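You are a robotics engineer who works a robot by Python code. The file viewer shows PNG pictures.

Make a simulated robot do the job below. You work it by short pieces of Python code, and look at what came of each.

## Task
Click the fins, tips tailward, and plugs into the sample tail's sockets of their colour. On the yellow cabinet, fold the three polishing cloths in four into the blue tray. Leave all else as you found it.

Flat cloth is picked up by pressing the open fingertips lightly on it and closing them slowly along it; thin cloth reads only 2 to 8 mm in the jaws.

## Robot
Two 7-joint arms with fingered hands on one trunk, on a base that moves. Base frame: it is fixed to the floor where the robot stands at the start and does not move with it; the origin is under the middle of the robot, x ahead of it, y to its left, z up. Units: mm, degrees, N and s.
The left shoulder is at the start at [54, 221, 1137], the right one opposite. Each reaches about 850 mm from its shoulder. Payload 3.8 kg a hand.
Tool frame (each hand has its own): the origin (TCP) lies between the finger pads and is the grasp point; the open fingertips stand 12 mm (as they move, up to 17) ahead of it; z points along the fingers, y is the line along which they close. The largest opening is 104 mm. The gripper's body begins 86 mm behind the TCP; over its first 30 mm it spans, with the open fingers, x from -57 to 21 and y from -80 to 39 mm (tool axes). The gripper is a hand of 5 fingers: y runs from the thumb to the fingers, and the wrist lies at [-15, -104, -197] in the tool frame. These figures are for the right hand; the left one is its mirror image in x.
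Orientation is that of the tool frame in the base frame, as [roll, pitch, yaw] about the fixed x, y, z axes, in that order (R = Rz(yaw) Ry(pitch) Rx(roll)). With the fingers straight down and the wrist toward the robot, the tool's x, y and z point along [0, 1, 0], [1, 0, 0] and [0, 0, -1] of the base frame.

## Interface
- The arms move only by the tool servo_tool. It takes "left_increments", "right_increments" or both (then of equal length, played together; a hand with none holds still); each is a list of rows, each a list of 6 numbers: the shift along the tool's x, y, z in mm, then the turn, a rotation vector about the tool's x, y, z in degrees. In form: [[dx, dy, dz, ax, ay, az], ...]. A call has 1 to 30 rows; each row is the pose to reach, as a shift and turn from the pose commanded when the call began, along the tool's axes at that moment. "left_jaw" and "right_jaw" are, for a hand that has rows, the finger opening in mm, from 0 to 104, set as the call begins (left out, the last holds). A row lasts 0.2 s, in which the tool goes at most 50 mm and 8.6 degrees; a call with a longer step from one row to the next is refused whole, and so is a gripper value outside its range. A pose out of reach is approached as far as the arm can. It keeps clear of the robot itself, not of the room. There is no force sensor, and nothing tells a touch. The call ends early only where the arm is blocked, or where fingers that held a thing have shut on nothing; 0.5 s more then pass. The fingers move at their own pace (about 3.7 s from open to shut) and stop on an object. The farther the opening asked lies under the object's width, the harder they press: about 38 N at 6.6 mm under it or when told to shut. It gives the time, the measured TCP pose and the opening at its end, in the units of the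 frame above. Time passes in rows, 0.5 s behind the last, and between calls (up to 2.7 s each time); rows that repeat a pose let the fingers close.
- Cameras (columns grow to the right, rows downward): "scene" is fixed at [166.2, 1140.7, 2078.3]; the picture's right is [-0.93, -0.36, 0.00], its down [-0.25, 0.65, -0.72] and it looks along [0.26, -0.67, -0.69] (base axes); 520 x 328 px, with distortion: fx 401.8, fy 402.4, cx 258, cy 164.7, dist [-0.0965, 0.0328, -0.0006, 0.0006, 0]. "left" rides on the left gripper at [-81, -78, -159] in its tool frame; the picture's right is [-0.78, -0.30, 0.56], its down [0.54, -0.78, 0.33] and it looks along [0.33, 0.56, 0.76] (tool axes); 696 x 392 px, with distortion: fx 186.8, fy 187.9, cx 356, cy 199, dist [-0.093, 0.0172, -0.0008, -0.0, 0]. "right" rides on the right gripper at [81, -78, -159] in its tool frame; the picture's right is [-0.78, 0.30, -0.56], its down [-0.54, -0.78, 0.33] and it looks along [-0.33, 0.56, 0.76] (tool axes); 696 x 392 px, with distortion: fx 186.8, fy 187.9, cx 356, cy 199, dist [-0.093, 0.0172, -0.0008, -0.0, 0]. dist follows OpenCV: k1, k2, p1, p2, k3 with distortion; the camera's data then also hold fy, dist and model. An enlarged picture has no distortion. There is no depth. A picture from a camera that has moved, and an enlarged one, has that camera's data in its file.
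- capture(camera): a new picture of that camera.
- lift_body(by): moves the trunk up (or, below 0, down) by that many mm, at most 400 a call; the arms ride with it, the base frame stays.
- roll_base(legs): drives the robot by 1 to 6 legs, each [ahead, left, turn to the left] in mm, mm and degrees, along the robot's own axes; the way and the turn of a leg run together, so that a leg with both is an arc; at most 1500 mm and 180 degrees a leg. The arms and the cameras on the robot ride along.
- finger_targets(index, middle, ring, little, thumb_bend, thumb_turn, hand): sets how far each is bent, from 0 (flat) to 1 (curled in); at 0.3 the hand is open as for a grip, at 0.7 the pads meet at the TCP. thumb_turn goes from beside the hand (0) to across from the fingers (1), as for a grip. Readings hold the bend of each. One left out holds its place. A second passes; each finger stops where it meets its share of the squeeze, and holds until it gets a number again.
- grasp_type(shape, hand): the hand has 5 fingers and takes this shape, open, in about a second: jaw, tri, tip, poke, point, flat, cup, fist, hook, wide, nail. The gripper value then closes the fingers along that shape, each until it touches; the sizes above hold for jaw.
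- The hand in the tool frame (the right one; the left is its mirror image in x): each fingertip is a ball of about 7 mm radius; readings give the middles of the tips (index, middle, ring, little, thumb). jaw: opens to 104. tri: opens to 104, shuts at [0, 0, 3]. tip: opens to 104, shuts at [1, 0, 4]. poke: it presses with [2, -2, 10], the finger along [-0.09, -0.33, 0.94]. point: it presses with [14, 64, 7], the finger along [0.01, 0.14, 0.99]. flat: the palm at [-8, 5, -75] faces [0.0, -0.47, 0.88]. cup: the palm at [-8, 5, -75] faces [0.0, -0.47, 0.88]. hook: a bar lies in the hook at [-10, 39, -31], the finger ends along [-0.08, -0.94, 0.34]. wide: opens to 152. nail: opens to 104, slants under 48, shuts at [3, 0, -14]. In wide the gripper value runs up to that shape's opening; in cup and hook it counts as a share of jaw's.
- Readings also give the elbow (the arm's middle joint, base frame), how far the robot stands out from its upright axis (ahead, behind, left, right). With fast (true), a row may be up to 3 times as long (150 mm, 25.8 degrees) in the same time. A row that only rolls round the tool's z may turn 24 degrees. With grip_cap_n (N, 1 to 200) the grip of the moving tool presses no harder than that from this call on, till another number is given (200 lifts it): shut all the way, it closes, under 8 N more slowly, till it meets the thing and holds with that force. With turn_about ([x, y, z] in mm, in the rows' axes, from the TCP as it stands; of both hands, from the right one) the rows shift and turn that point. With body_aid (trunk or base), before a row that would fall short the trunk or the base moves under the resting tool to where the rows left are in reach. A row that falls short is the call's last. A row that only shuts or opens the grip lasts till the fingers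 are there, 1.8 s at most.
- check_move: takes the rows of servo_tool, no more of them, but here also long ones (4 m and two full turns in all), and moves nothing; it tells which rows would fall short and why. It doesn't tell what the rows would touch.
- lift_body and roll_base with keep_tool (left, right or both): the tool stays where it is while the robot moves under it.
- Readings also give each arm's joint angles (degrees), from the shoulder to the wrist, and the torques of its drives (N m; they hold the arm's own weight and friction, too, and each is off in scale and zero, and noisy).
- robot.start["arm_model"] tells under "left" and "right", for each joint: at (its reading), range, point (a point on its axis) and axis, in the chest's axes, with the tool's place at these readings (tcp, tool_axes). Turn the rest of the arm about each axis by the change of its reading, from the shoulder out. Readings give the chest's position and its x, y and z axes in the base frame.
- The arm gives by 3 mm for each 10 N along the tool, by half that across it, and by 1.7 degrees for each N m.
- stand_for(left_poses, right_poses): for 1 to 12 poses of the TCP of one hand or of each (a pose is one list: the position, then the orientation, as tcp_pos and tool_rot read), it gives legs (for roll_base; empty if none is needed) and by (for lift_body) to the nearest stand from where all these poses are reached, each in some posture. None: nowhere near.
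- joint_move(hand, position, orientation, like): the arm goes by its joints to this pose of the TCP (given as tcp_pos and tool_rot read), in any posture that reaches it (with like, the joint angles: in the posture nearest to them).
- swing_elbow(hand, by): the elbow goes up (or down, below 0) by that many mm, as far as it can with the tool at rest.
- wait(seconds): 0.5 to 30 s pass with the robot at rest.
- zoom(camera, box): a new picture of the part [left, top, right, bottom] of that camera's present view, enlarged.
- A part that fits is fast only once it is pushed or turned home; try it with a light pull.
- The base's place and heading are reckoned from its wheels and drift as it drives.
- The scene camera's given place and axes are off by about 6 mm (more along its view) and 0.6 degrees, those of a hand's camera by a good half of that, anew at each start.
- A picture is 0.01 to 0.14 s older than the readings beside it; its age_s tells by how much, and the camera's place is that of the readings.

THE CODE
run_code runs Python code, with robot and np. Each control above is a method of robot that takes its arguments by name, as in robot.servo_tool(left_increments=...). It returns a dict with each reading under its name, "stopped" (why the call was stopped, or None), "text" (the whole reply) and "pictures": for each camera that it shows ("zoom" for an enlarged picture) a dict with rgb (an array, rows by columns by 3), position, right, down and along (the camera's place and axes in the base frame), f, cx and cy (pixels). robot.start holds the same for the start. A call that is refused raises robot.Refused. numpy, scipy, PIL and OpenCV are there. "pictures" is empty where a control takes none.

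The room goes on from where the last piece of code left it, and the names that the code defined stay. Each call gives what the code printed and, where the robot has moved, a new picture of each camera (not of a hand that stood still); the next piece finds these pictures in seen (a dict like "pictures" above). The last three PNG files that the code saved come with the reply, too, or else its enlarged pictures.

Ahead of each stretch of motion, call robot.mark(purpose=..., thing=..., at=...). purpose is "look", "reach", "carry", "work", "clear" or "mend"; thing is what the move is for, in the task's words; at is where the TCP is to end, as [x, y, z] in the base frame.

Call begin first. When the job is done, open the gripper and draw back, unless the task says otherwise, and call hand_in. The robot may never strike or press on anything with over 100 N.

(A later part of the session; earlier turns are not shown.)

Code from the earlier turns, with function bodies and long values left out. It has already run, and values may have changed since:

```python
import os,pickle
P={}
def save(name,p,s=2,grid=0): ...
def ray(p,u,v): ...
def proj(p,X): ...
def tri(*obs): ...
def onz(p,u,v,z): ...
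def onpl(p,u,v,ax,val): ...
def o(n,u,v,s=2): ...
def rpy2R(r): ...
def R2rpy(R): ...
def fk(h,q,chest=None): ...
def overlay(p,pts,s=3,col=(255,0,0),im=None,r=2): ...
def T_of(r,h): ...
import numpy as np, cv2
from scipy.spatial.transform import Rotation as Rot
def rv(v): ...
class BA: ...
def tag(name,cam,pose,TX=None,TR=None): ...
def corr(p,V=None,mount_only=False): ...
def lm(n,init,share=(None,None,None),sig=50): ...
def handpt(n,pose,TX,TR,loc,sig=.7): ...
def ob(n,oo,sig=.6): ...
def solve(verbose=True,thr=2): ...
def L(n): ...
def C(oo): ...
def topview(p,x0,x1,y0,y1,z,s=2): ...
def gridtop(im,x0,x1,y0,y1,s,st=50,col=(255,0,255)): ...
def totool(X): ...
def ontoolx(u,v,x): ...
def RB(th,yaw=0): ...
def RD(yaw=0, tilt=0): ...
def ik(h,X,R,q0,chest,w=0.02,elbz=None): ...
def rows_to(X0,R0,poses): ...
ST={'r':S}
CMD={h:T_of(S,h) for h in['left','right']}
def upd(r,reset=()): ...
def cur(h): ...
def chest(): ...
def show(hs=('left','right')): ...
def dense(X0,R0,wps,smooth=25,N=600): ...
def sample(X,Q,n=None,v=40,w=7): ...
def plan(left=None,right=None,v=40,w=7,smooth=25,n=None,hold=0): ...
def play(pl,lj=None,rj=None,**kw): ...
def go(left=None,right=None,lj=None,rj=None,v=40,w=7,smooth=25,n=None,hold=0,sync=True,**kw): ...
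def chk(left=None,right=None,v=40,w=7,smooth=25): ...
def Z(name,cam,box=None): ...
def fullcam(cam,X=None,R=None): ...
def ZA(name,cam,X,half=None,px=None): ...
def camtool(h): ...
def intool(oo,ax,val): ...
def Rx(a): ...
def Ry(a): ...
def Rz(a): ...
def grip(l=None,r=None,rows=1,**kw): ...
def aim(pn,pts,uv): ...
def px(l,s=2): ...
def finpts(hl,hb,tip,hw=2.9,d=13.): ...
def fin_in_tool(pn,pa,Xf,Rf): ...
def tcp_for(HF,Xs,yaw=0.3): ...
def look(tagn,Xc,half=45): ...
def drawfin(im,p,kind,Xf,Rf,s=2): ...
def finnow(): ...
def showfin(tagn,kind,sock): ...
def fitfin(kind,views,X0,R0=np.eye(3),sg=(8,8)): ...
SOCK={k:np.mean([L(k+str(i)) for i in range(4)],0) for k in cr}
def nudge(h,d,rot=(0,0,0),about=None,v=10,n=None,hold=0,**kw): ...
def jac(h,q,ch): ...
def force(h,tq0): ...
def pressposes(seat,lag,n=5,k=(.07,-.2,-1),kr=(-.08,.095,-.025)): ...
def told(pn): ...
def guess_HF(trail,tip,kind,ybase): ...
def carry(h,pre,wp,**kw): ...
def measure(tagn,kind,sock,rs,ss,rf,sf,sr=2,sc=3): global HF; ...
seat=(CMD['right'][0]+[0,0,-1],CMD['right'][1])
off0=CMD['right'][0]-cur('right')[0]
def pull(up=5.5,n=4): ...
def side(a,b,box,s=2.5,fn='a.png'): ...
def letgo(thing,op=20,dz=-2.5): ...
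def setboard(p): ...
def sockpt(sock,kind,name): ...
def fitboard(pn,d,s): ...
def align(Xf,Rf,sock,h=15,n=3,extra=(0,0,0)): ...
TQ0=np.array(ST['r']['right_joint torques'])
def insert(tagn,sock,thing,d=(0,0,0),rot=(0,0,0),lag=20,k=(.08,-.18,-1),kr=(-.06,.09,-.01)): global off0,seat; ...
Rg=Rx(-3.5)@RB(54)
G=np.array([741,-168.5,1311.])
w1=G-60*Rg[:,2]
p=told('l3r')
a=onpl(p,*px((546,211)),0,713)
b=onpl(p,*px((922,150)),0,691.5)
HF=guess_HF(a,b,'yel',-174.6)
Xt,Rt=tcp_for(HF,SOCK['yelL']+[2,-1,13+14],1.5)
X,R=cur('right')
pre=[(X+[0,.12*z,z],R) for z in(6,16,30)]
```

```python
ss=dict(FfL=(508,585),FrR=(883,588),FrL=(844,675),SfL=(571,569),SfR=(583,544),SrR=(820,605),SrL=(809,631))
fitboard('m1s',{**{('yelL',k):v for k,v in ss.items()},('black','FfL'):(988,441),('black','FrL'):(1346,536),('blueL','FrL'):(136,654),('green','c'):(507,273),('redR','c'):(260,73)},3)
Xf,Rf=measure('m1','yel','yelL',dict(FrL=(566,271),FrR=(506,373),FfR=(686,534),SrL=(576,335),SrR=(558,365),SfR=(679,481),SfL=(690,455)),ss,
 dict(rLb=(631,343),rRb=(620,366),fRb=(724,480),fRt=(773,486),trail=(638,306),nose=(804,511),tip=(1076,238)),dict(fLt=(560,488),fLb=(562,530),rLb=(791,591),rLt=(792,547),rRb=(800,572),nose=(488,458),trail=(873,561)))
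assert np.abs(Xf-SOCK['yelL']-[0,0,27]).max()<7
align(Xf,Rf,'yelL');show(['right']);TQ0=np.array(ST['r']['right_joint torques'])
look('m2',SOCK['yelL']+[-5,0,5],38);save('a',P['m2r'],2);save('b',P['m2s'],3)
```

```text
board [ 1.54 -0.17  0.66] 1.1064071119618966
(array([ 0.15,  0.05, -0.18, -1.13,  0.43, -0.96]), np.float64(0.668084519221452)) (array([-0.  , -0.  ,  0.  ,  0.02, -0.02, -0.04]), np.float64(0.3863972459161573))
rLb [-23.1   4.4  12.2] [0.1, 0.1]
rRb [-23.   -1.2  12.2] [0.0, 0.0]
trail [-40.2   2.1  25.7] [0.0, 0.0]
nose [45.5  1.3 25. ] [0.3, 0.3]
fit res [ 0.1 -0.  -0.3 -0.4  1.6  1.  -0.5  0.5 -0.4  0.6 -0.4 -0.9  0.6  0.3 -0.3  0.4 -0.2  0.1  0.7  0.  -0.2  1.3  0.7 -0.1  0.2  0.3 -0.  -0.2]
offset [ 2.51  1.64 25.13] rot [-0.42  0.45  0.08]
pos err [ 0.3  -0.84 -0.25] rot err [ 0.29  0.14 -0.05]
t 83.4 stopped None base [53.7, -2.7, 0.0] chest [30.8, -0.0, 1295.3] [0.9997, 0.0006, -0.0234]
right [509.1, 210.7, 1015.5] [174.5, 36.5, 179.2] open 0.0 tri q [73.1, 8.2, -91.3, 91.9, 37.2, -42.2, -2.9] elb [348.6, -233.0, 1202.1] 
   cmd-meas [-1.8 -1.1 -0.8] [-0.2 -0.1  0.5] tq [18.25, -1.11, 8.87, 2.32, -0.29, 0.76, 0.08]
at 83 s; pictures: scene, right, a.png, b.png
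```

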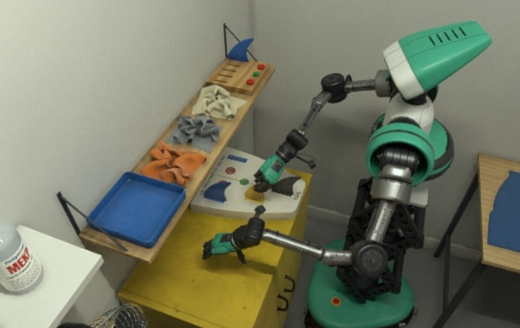

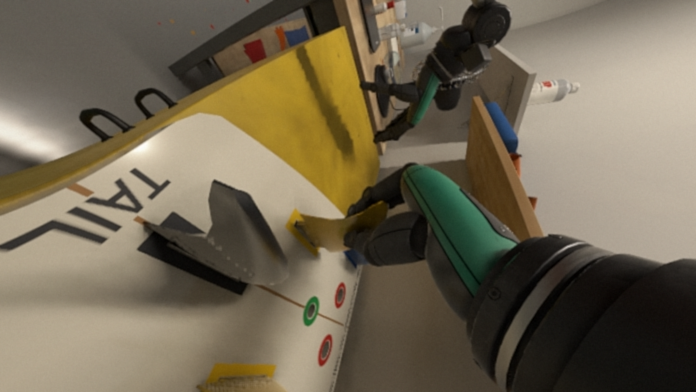

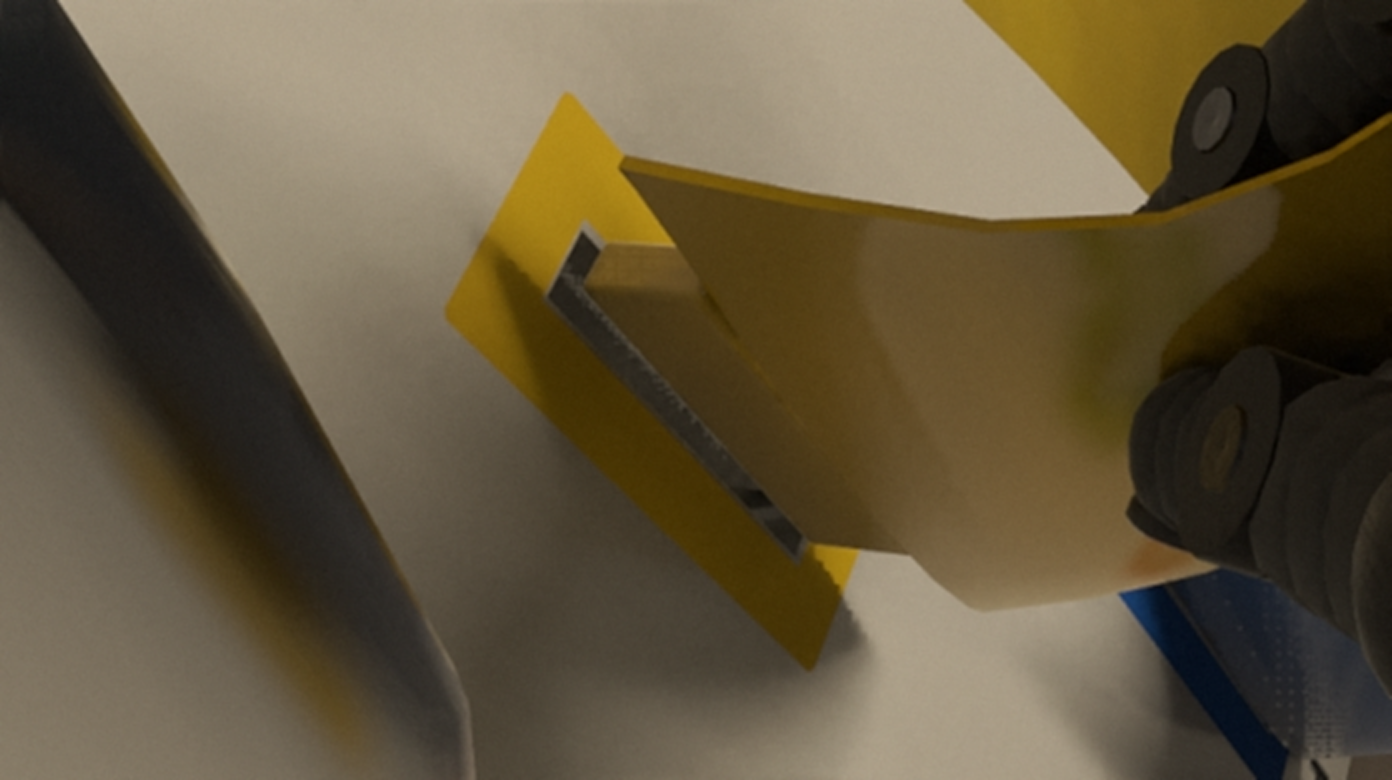

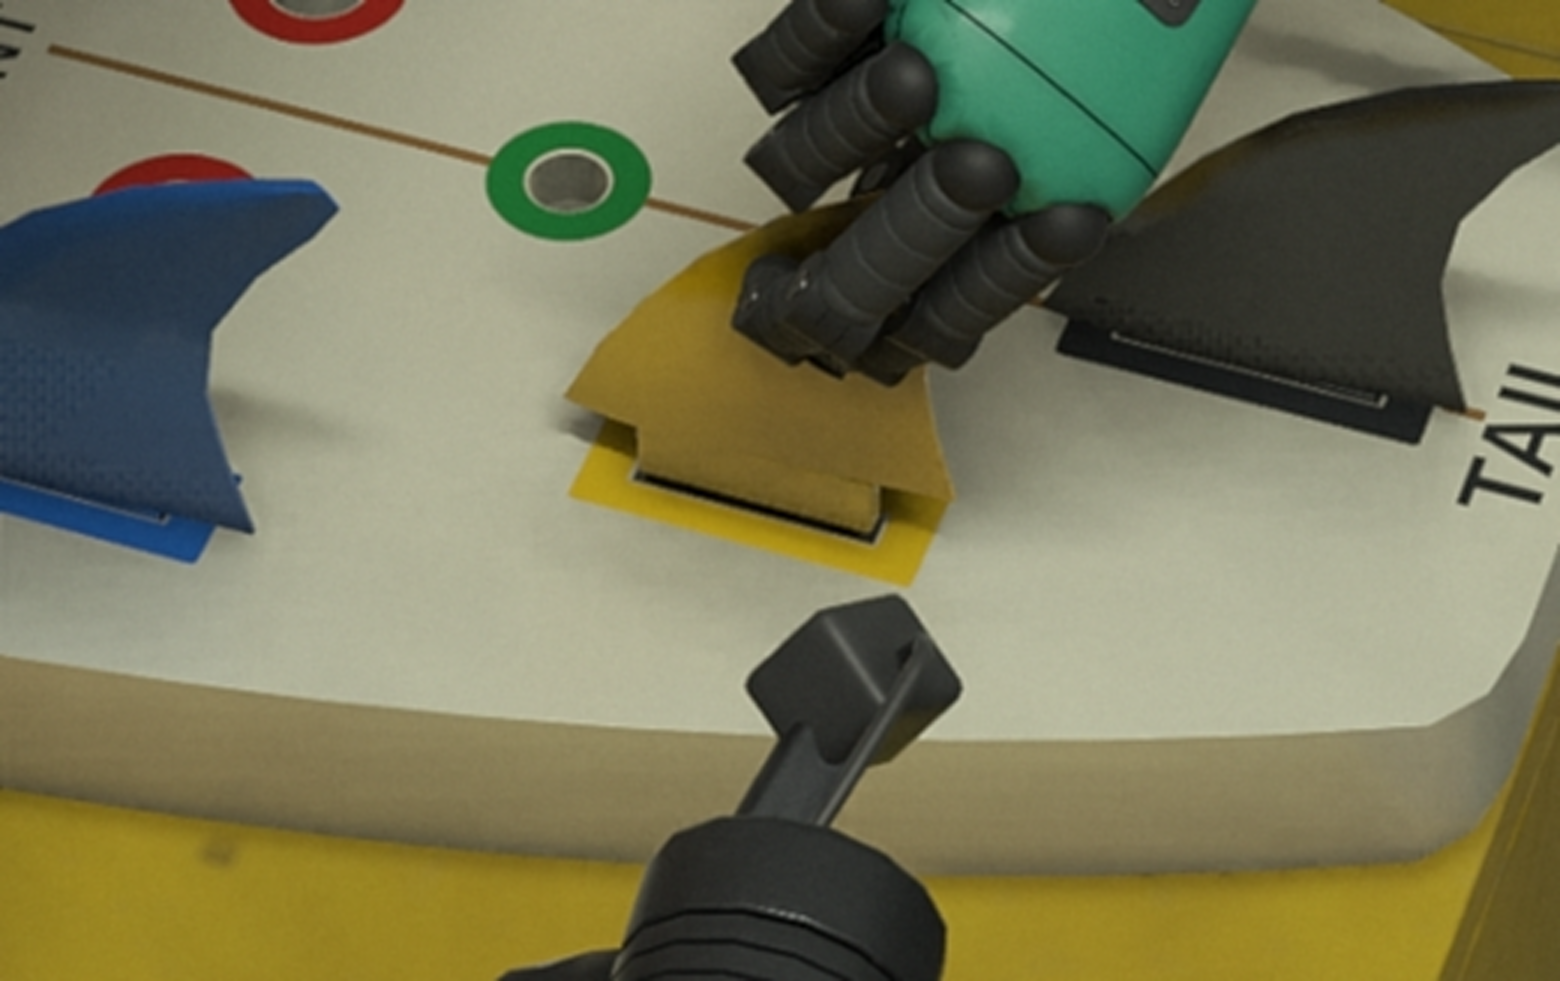

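```python
if insert('m3','yelL','yellow fin',(-.2,.4,0)):
    pull(5.5);look('m4',SOCK['yelL']+[-5,0,5],38);side('m3pr','m4r',[200,10,480,350]);save('b',P['m4s'],2)
```

```text
in: [ -0.3   0.6 -13.7] [ 0.81 -0.63 -0.28  0.1   0.08  0.16]
press: [-0.4  0.1 -4. ] [-0.4   0.8   0.41] [ 1.1  -4.2  33.8  -0.33  0.45  0.12]
moved [ 0.6 -0.1  2.1] lag [-0.6  0.1  3.4] F [ 1.39  3.53 -9.7   0.18 -0.24 -0.1 ]
at 87 s; pictures: scene, right, a.png, b.png
```

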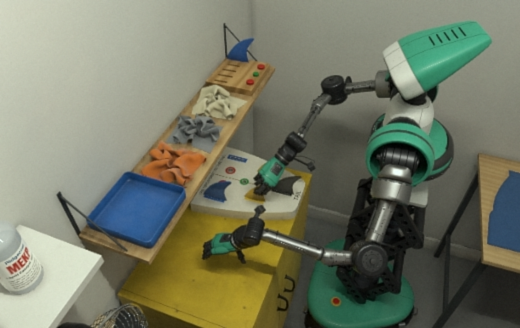

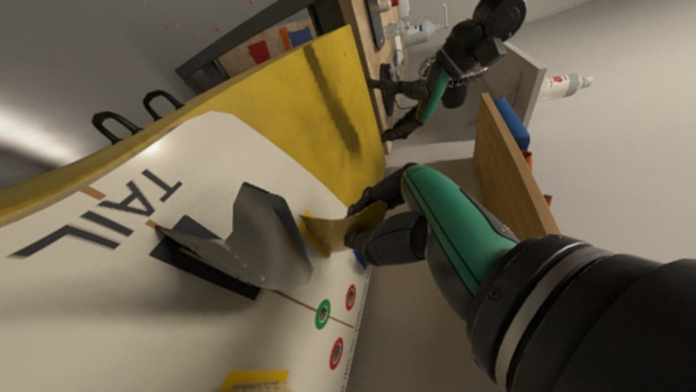

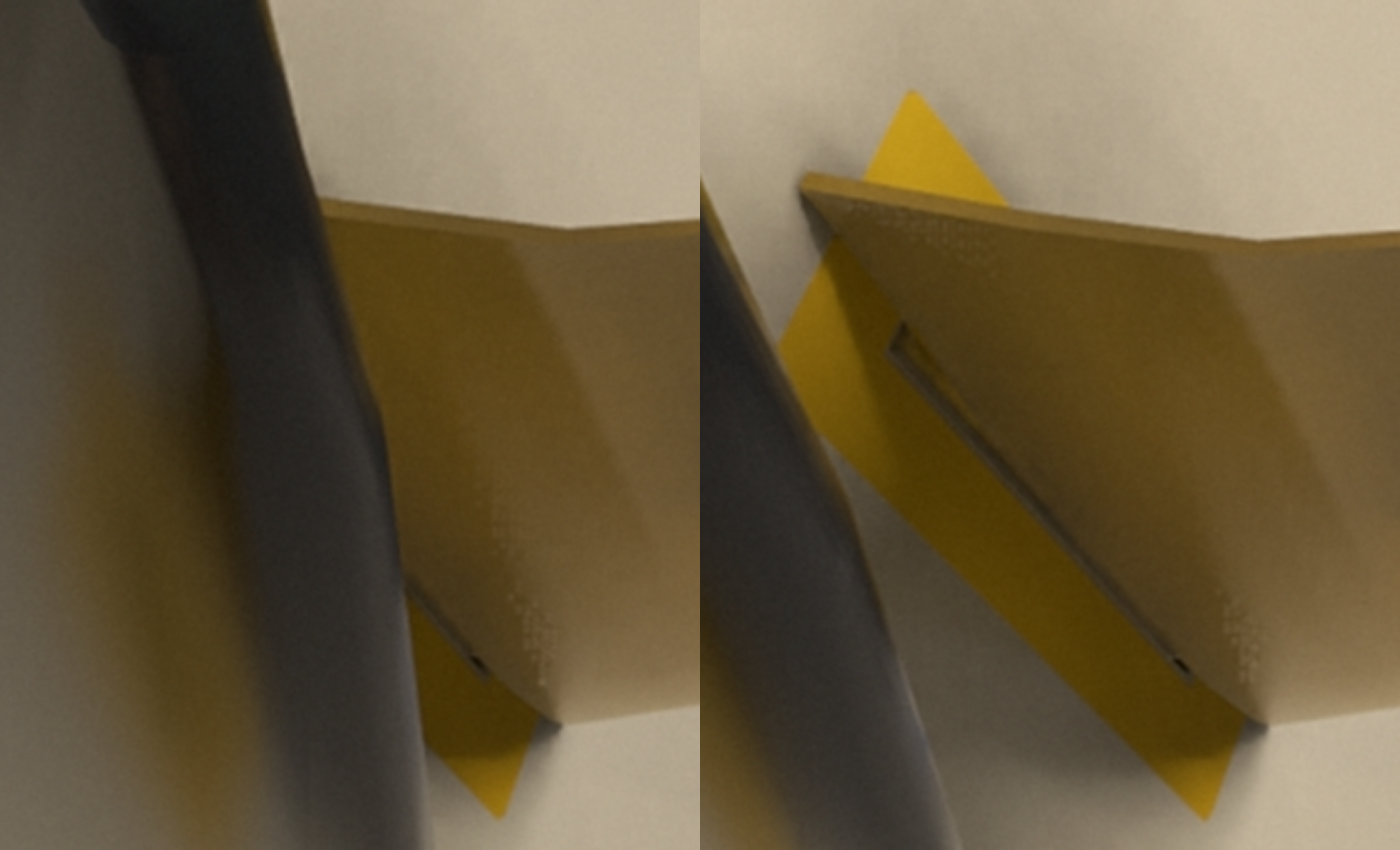

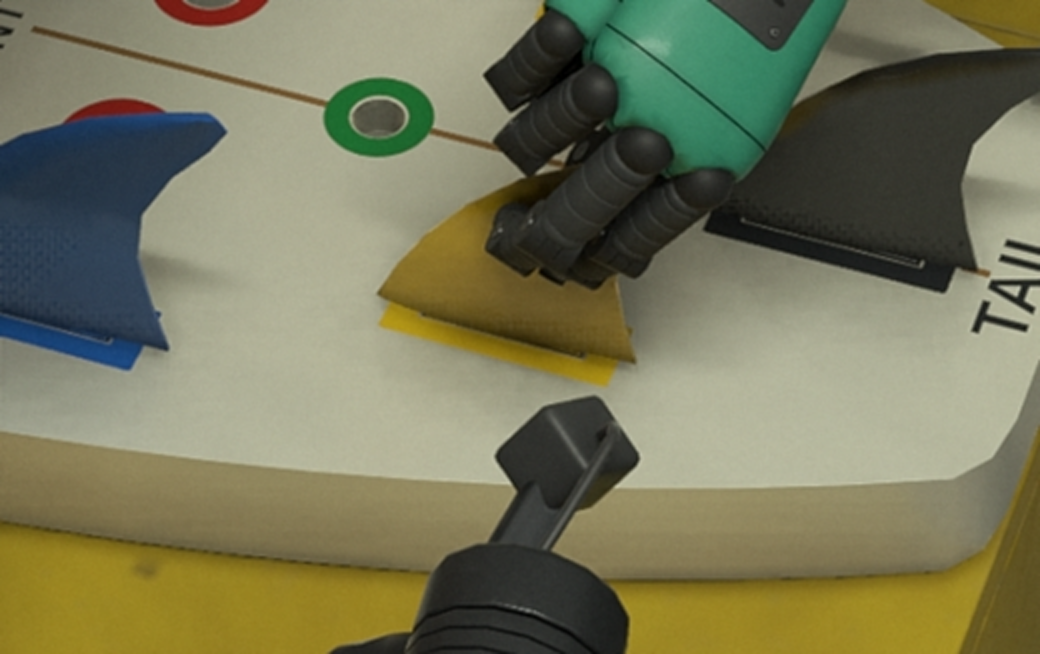

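```python
letgo('yellow fin',dz=-3.5)
X,R=cur('right')
robot.mark(purpose='reach',thing='blue fin',at=[735,-213,1324])
Rg=Rx(-2)@RB(48);G=np.array([735,-213.5,1324.]);pre=G-105*Rg[:,2];pre[1]=-214.5;w1=G-60*Rg[:,2];w1[1]=-214.5
go(right=[(X-92*R[:,2],R),([460,70,1210],R),([510,-140,1365],Rg),([600,-210,1425],Rg),(pre,Rg)],smooth=18)
print(cur('right')[0])
go(right=[(w1,Rg),(G,Rg)],v=22,smooth=6)
grip(r=0);show(['right']);print(ST['r']['right_fingertips'])
save('b',Z('n3r','right',[250,170,420,330]),2)
```

```text
[ 666.6 -214.  1402.4]
t 96.8 stopped None base [53.7, -2.7, 0.0] chest [31.0, -0.1, 1294.9] [0.9997, 0.0006, -0.0235]
right [734.4, -213.9, 1323.6] [-177.0, 42.0, -178.1] open 0.0 tri q [96.6, 33.8, -59.3, 52.7, 97.5, -73.4, -86.8] elb [325.0, -362.0, 1333.0] 
   cmd-meas [0.6 0.4 0.4] [0.2 0.  0.1] tq [23.39, -0.29, 6.29, 2.02, 0.54, 0.76, 0.04]
[[7.7, 5.2, 3.8], [-8.7, 5.1, 3.3], [-24.6, -6.7, -61.3], [-36.4, -7.6, -67.6], [0.9, -9.3, 1.8]]
at 97 s; pictures: scene, right, b.png
```

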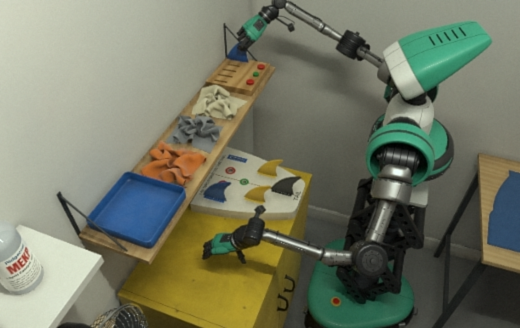

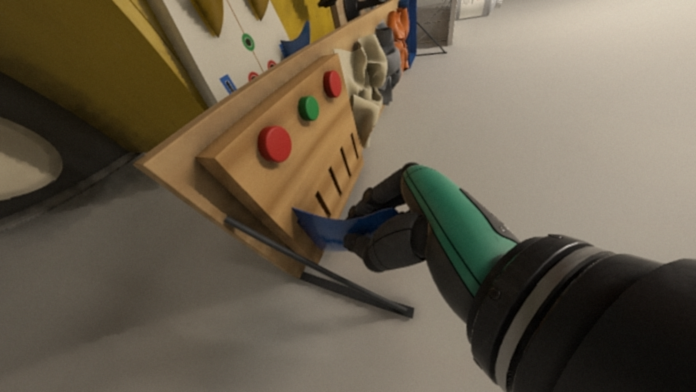

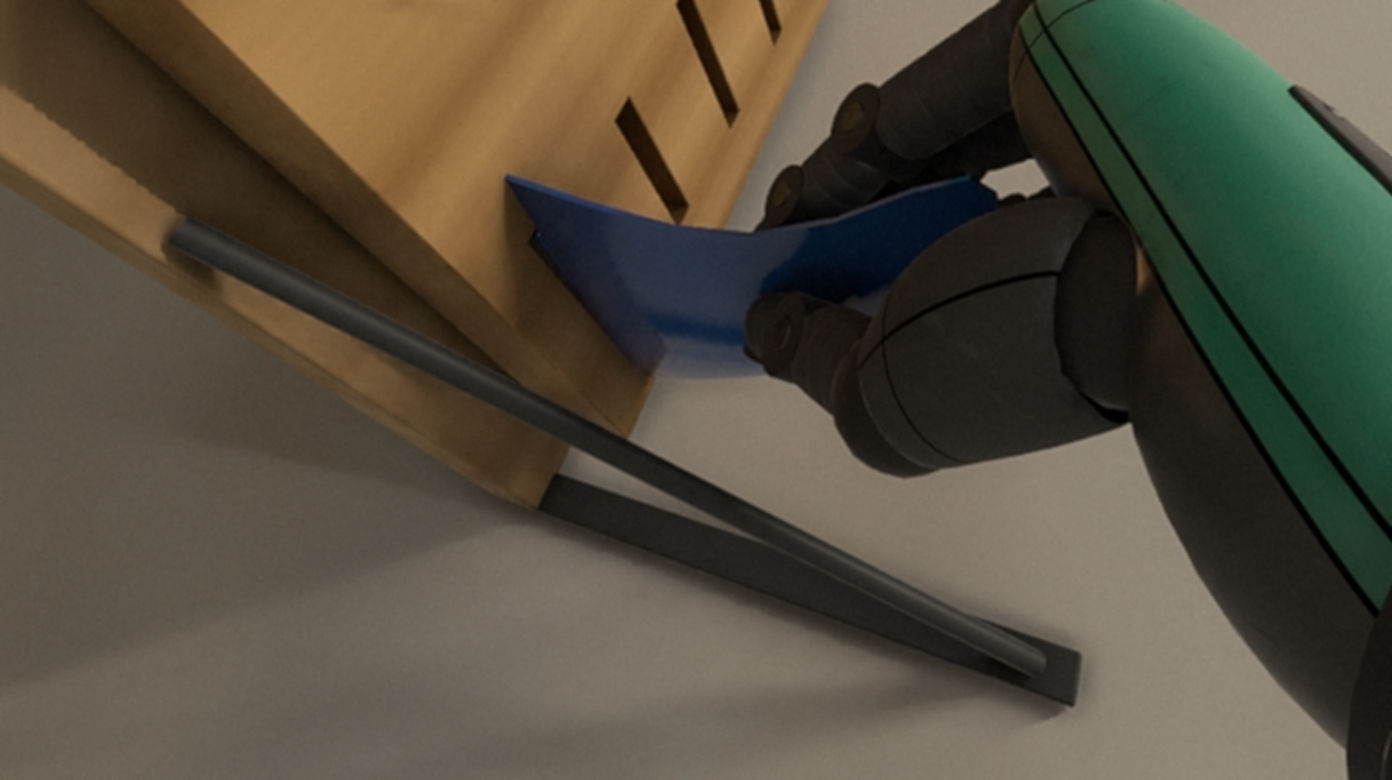

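```python
p=told('n3r');a=onpl(p,*px((508,177)),0,705.5);b=onpl(p,*px((968,177)),0,682);print(a,b)
HF=guess_HF(a,b,'blue',-216.8);print(HF[0])
Xt,Rt=tcp_for(HF,SOCK['blueR']+[1,-1,13+15],2.5);print(Xt,R2rpy(Rt))
X,R=cur('right');CMD['right']=(X,R)
robot.mark(purpose='carry',thing='blue fin',at=[647,27,1012])
pre=[(X+[0,.04*z,z],R) for z in(6,16,30)]
carry('right',pre,[([700,-200,1378],R),([525,-150,1365],R),([485,-70,1210],Rt),([540,-5,1080],Rt),([612,20,1043],Rt),(Xt,Rt)],smooth=18)
show(['right'])
look('o1',SOCK['blueR']+[-20,0,38],72);showfin('o1','blue','blueR')
```

```text
[ 705.5 -215.7 1261.5] [ 682.  -212.4 1364.6]
yaw,lean -1.2784048167219444 -1.4918743002688646
[26.46 -0.44 59.8 ]
[ 650.02   26.39 1037.52] [-179.01   42.03 -175.67]
t 101.7 stopped None base [53.7, -2.7, 0.0] chest [31.1, 0.0, 1294.8] [0.9997, 0.0006, -0.0236]
right [650.1, 28.0, 1038.8] [-179.2, 41.9, -176.0] open 0.0 tri q [72.6, 29.0, -80.7, 85.8, 68.3, -35.9, -49.8] elb [328.1, -337.0, 1211.9] 
   cmd-meas [-0.1 -1.6 -1.3] [-0.1 -0.1  0.2] tq [21.54, 0.47, 9.17, 2.61, 0.06, 0.94, 0.1]
at 102 s; pictures: scene, right, a.png, b.png
```

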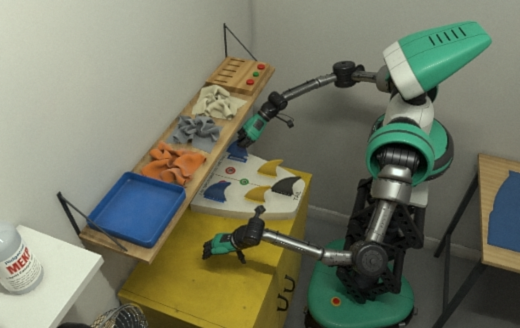

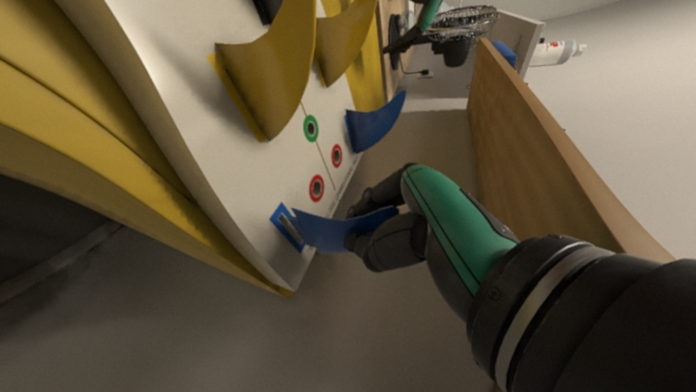

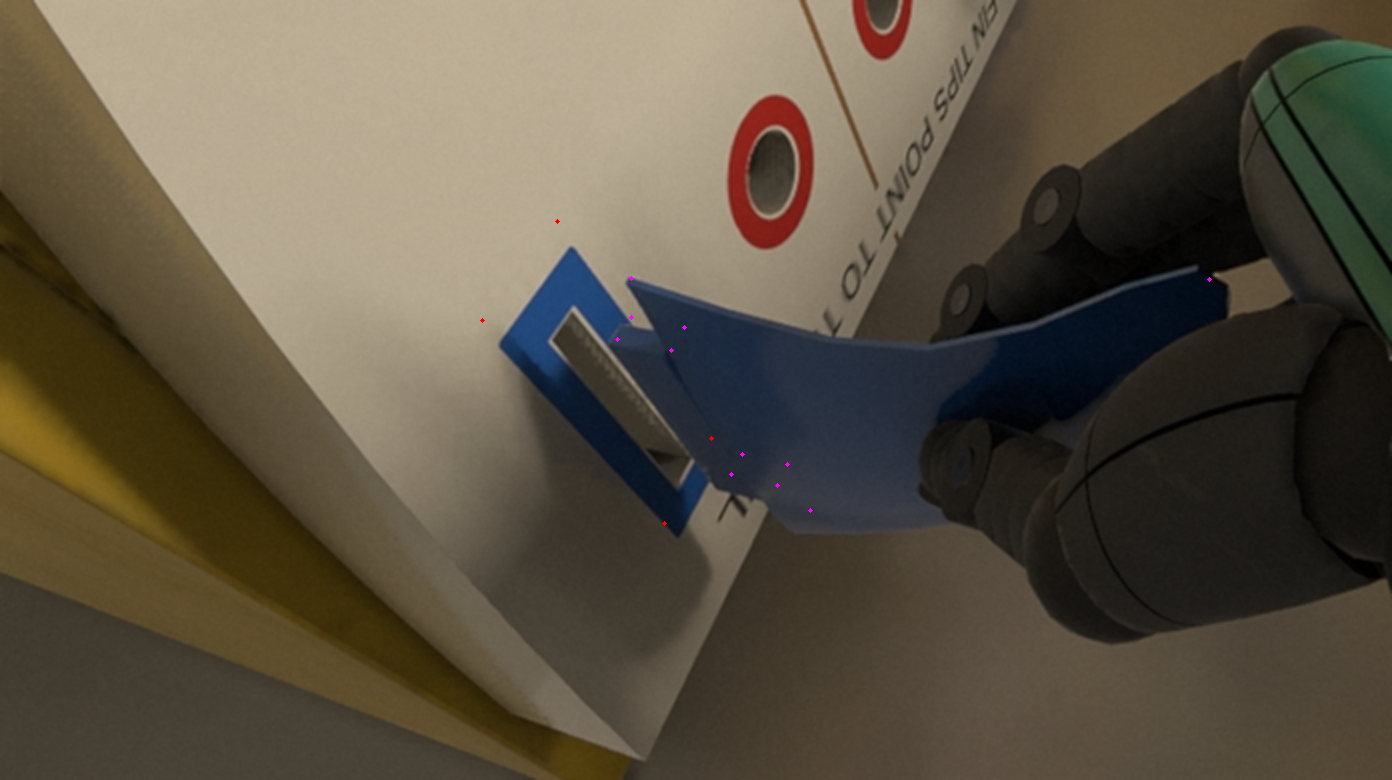

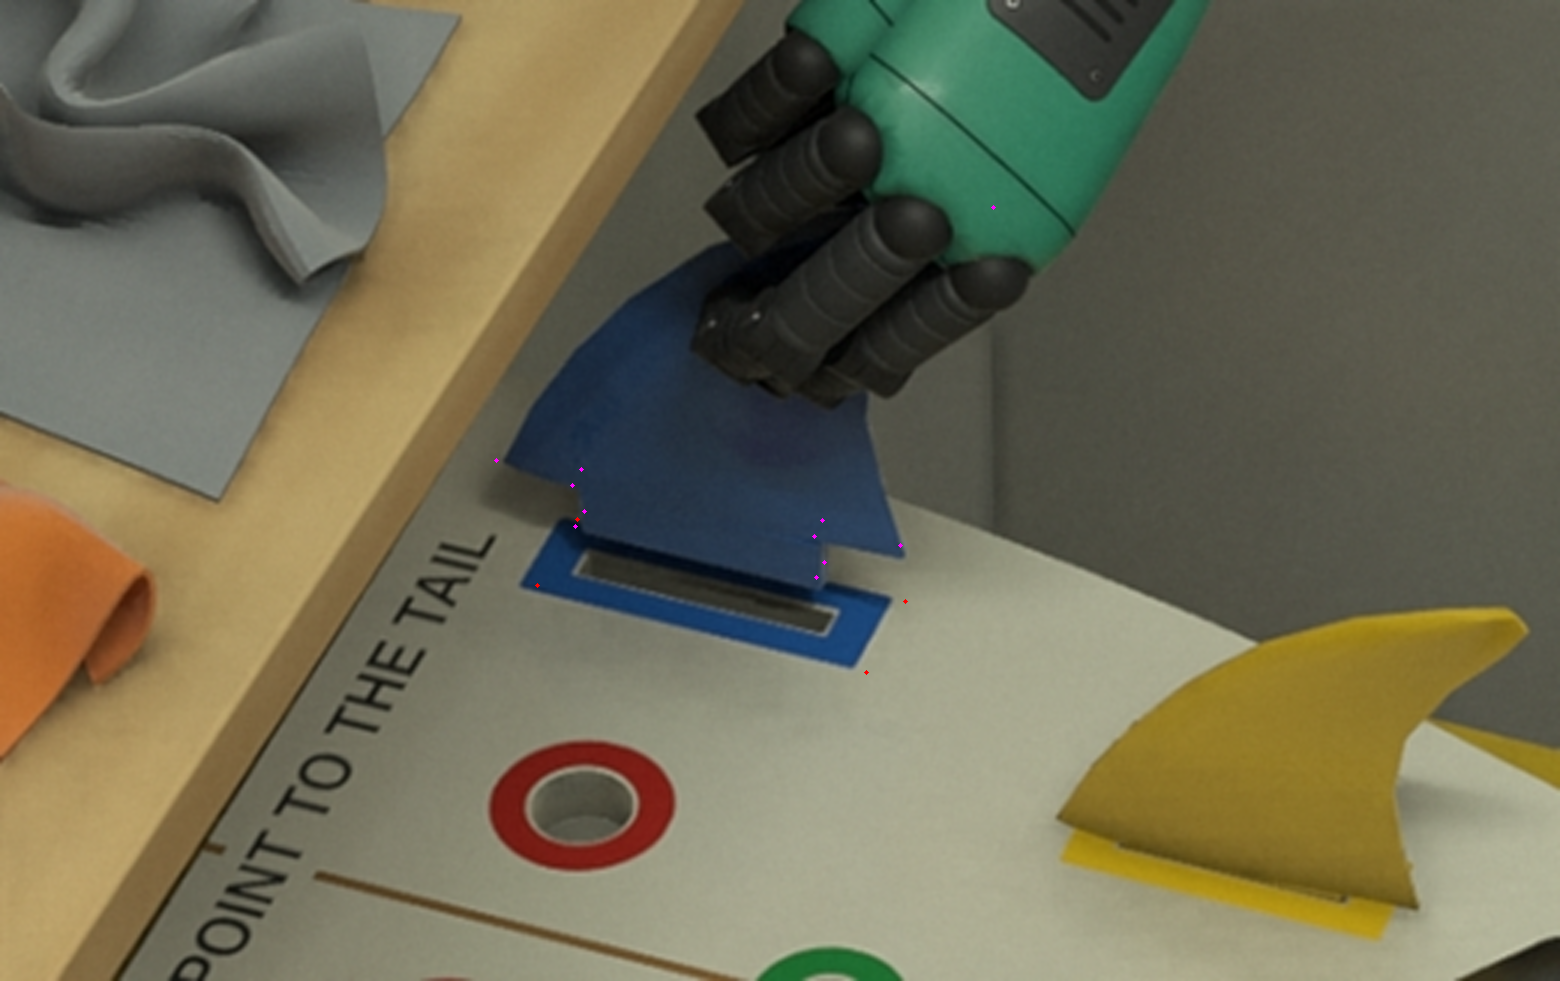

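```python
ss=dict(FfL=(520,585),FfR=(560,519),FrR=(892,598),FrL=(852,668),SfL=(576,574),SfR=(590,550),SrR=(837,610),SrL=(824,634))
fitboard('o1s',{**{('blueR',k):v for k,v in ss.items()},('yelR','FfL'):(1060,860),('yelR','FrL'):(1381,940),('redR','c'):(582,805)},3)
Xf,Rf=measure('o1','blue','blueR',dict(FrL=(572,245),FrR=(499,345),FfR=(678,537),SrL=(573,309),SrR=(551,341),SfR=(677,487),SfL=(691,459)),ss,
 dict(rLb=(623,324),rRb=(609,345),fRb=(716,488),fRt=(766,501),trail=(628,281),nose=(795,532),tip=(1198,267)),dict(fLt=(578,487),fLb=(582,531),rLb=(818,591),rLt=(817,547),rRb=(827,574),nose=(504,463),trail=(905,557)))
assert np.abs(Xf-SOCK['blueR']-[0,0,27]).max()<7
align(Xf,Rf,'blueR');show(['right']);TQ0=np.array(ST['r']['right_joint torques'])
look('o2',SOCK['blueR']+[-5,0,5],38);save('a',P['o2r'],2);save('b',P['o2s'],3)
```

```text
board [ 2.04 -0.6   0.64] 1.1227002737784915
(array([ 0.38,  0.02, -0.11,  0.04,  1.19, -2.79]), np.float64(0.9174022776866195)) (array([-0.01,  0.  , -0.02,  0.21, -0.31, -0.24]), np.float64(1.0741130566556762))
rLb [-29.7   3.1  12.4] [0.1, 0.1]
rRb [-29.9  -2.4  12.8] [0.0, 0.0]
trail [-50.3   0.1  26.8] [0.2, 0.2]
nose [49.5 -0.4 24.9] [0.0, 0.0]
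fit res [ 0.  -0.6 -0.6  0.2  2.1  1.8 -0.5  0.5 -0.8 -0.3  0.6 -0.6  1.2  0.6  0.6  1.7  0.2  0.5  0.2 -0.2 -0.2  1.   0.2  0.4  0.2  0.1 -0.6  0.7]
offset [-0.37  0.29 25.54] rot [-0.19  0.08 -0.19]
pos err [ 0.1  -0.51  0.07] rot err [-0.12  0.08 -0.07]
t 102.6 stopped None base [53.7, -2.7, 0.0] chest [31.1, -0.2, 1294.8] [0.9997, 0.0006, -0.0236]
right [650.5, 26.7, 1028.3] [-179.3, 41.9, -175.3] open 0.0 tri q [71.7, 28.9, -80.9, 84.9, 69.5, -34.7, -52.2] elb [326.2, -337.0, 1208.0] 
   cmd-meas [-0.2 -1.1 -1.3] [-0.  -0.2  0.3] tq [20.56, -0.28, 8.87, 2.22, 0.16, 0.98, 0.0]
at 103 s; pictures: scene, right, a.png, b.png
```

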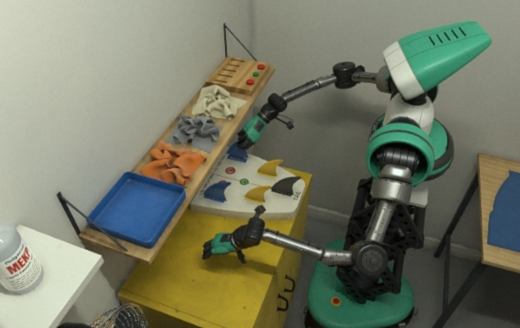

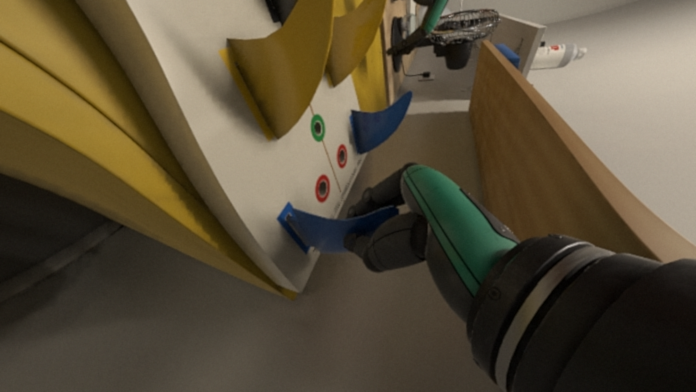

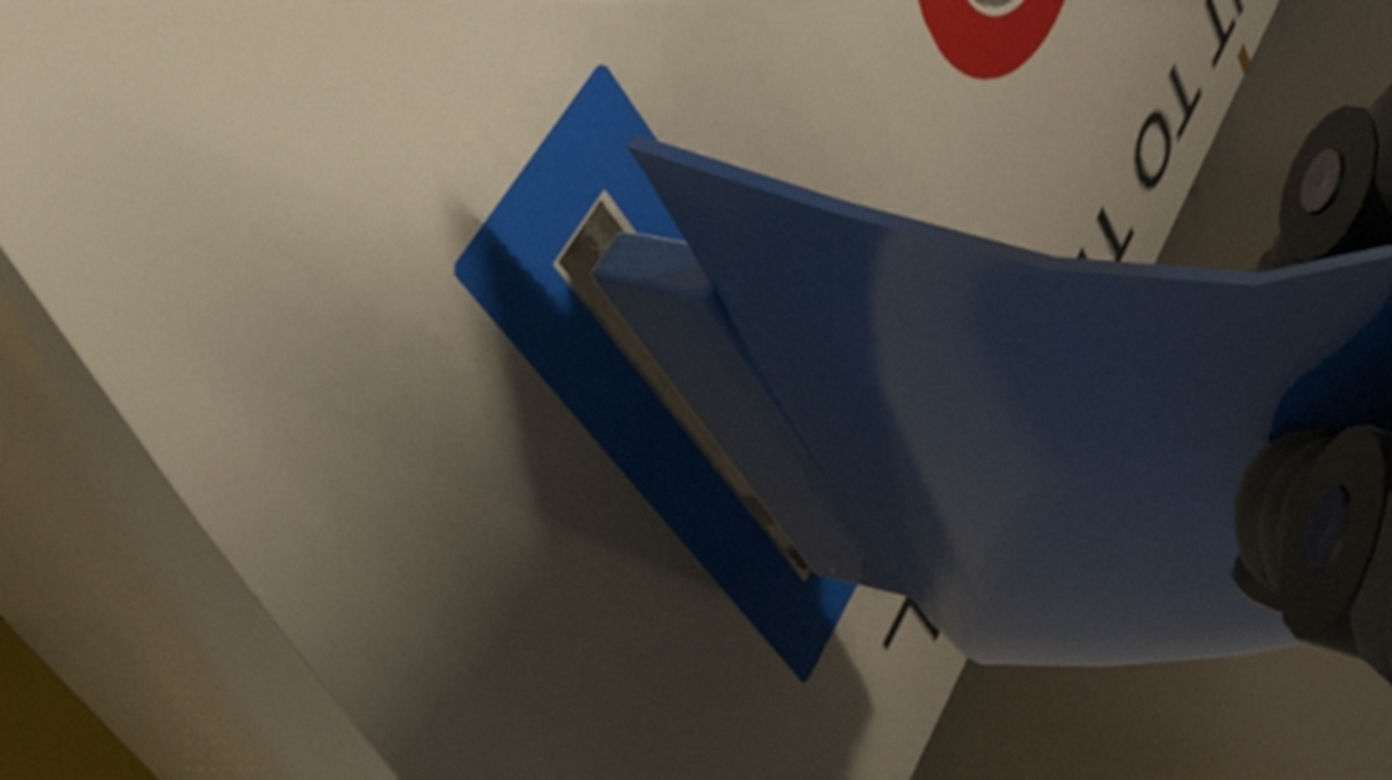

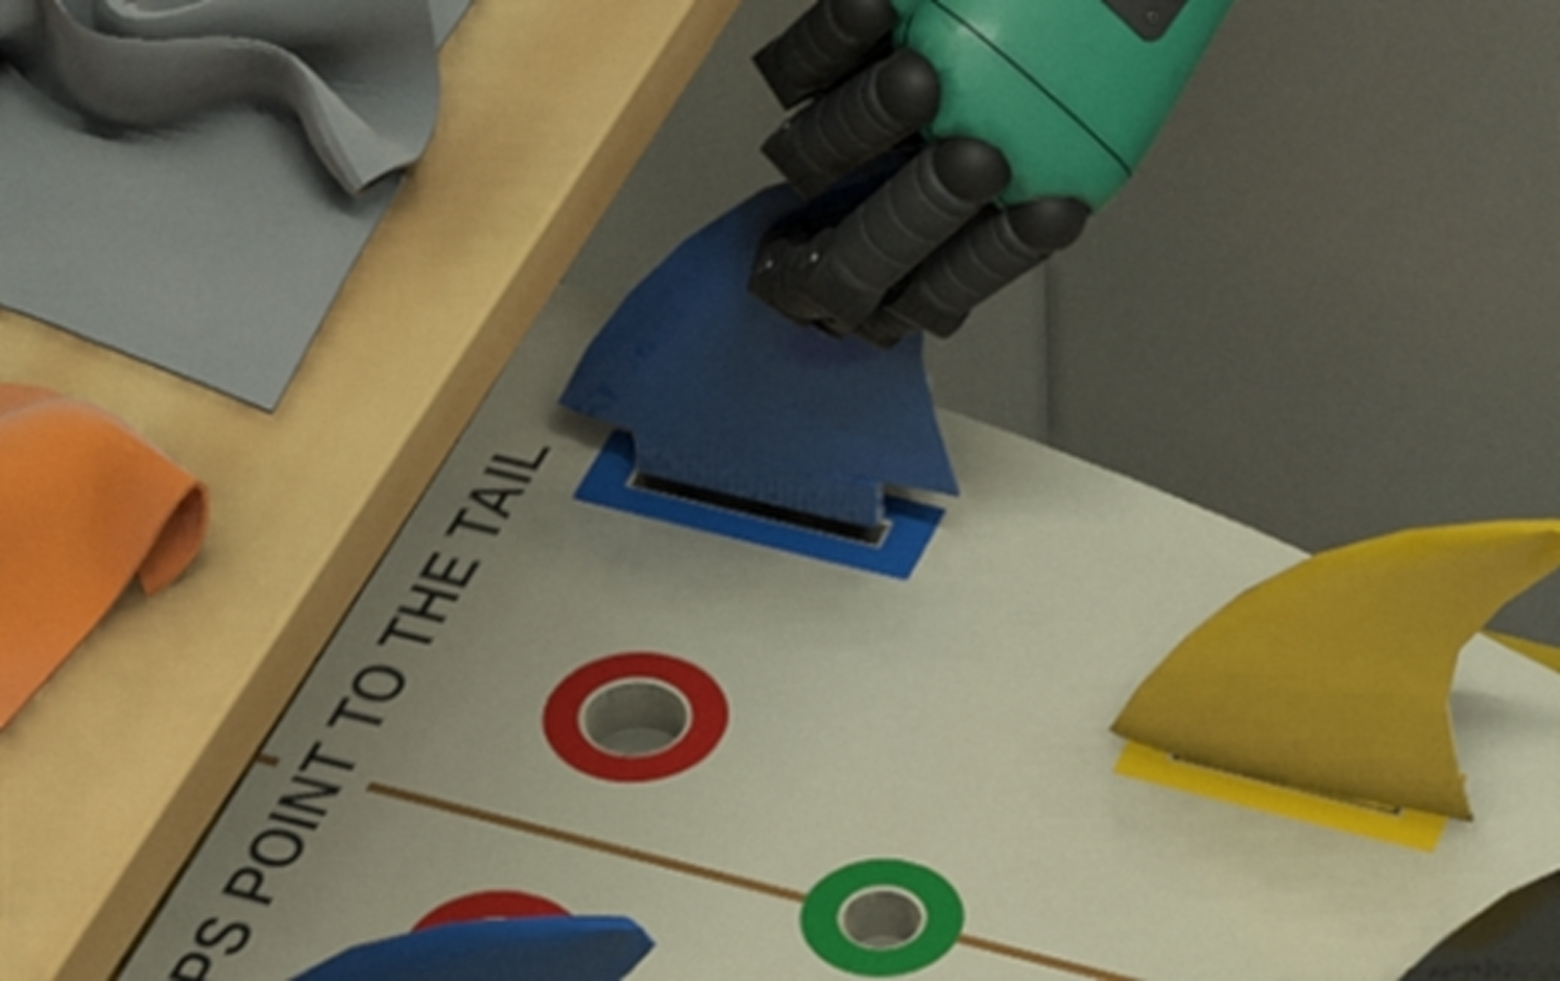

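```python
if insert('o3','blueR','blue fin',(-.3,.8,0),lag=21):
    pull(5.5);look('o4',SOCK['blueR']+[-5,0,5],38);side('o3pr','o4r',[200,10,480,350]);save('b',P['o4s'],2)
```

```text
in: [  0.1   1.4 -13.9] [ 1.24  0.37 -0.79  0.07  0.08  0.22]
press: [-1.1 -0.5 -4.6] [-0.12  0.59 -0.07] [-4.79 -4.33 31.7  -0.61  0.87  0.41]
moved [ 0.1 -0.2  3.2] lag [-0.1  0.2  2.3] F [ 0.47  3.15 -8.24  0.2  -0.36 -0.09]
at 107 s; pictures: scene, right, a.png, b.png
```

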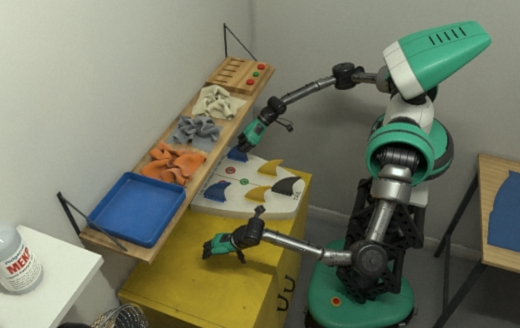

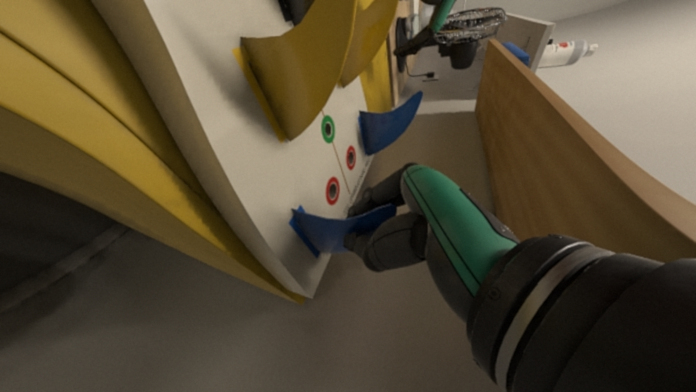

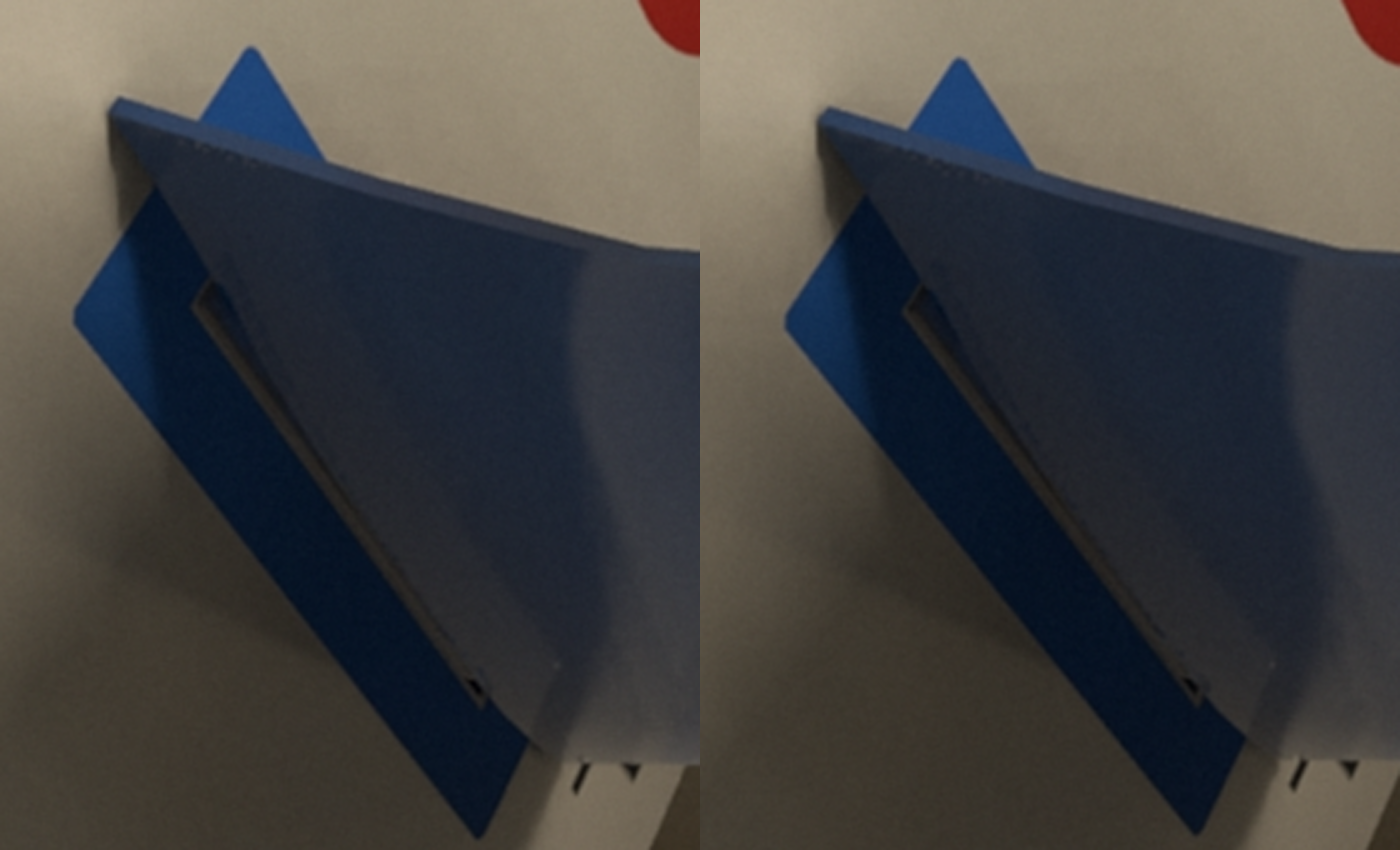

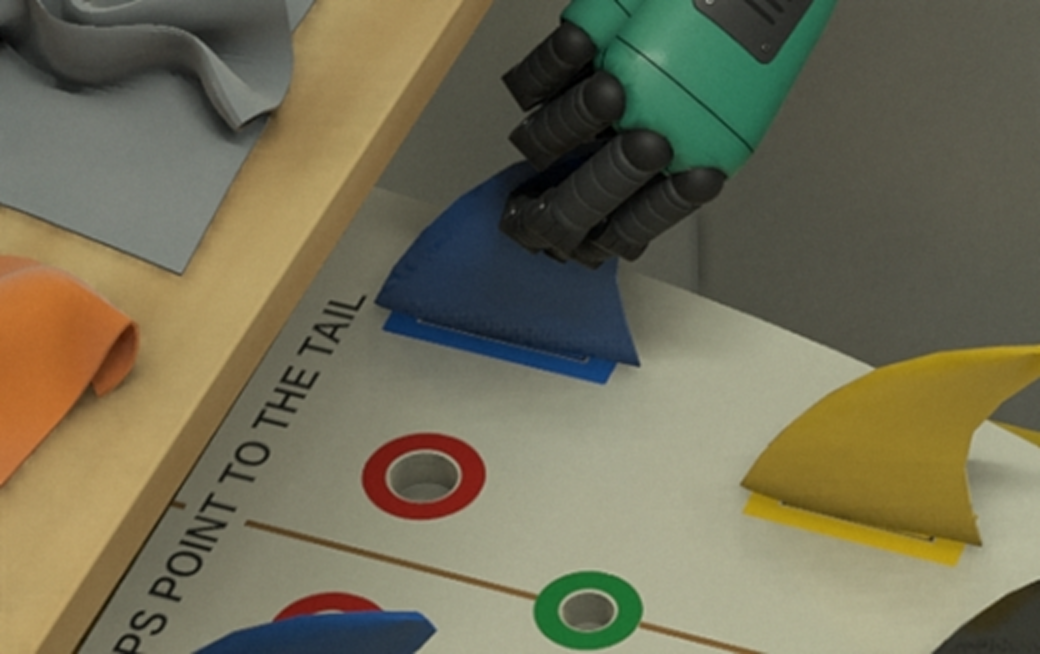

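```python
print(sorted(os.listdir('pics'))[-12:],len(os.listdir('pics')))
save('a',Z('q_l','left'),2)
save('b',Z('q_r','right',[370,0,640,120]),2)
save('c',Z('q_s','scene',[0,180,200,328]),2)
```

```text
['180_zoom.json', '180_zoom.png', '182_zoom.json', '182_zoom.png', '183_zoom.json', '183_zoom.png', '184_left.json', '184_left.png', '184_right.json', '184_right.png', '184_scene.json', '184_scene.png'] 406
at 107 s; pictures: a.png, b.png, c.png
```

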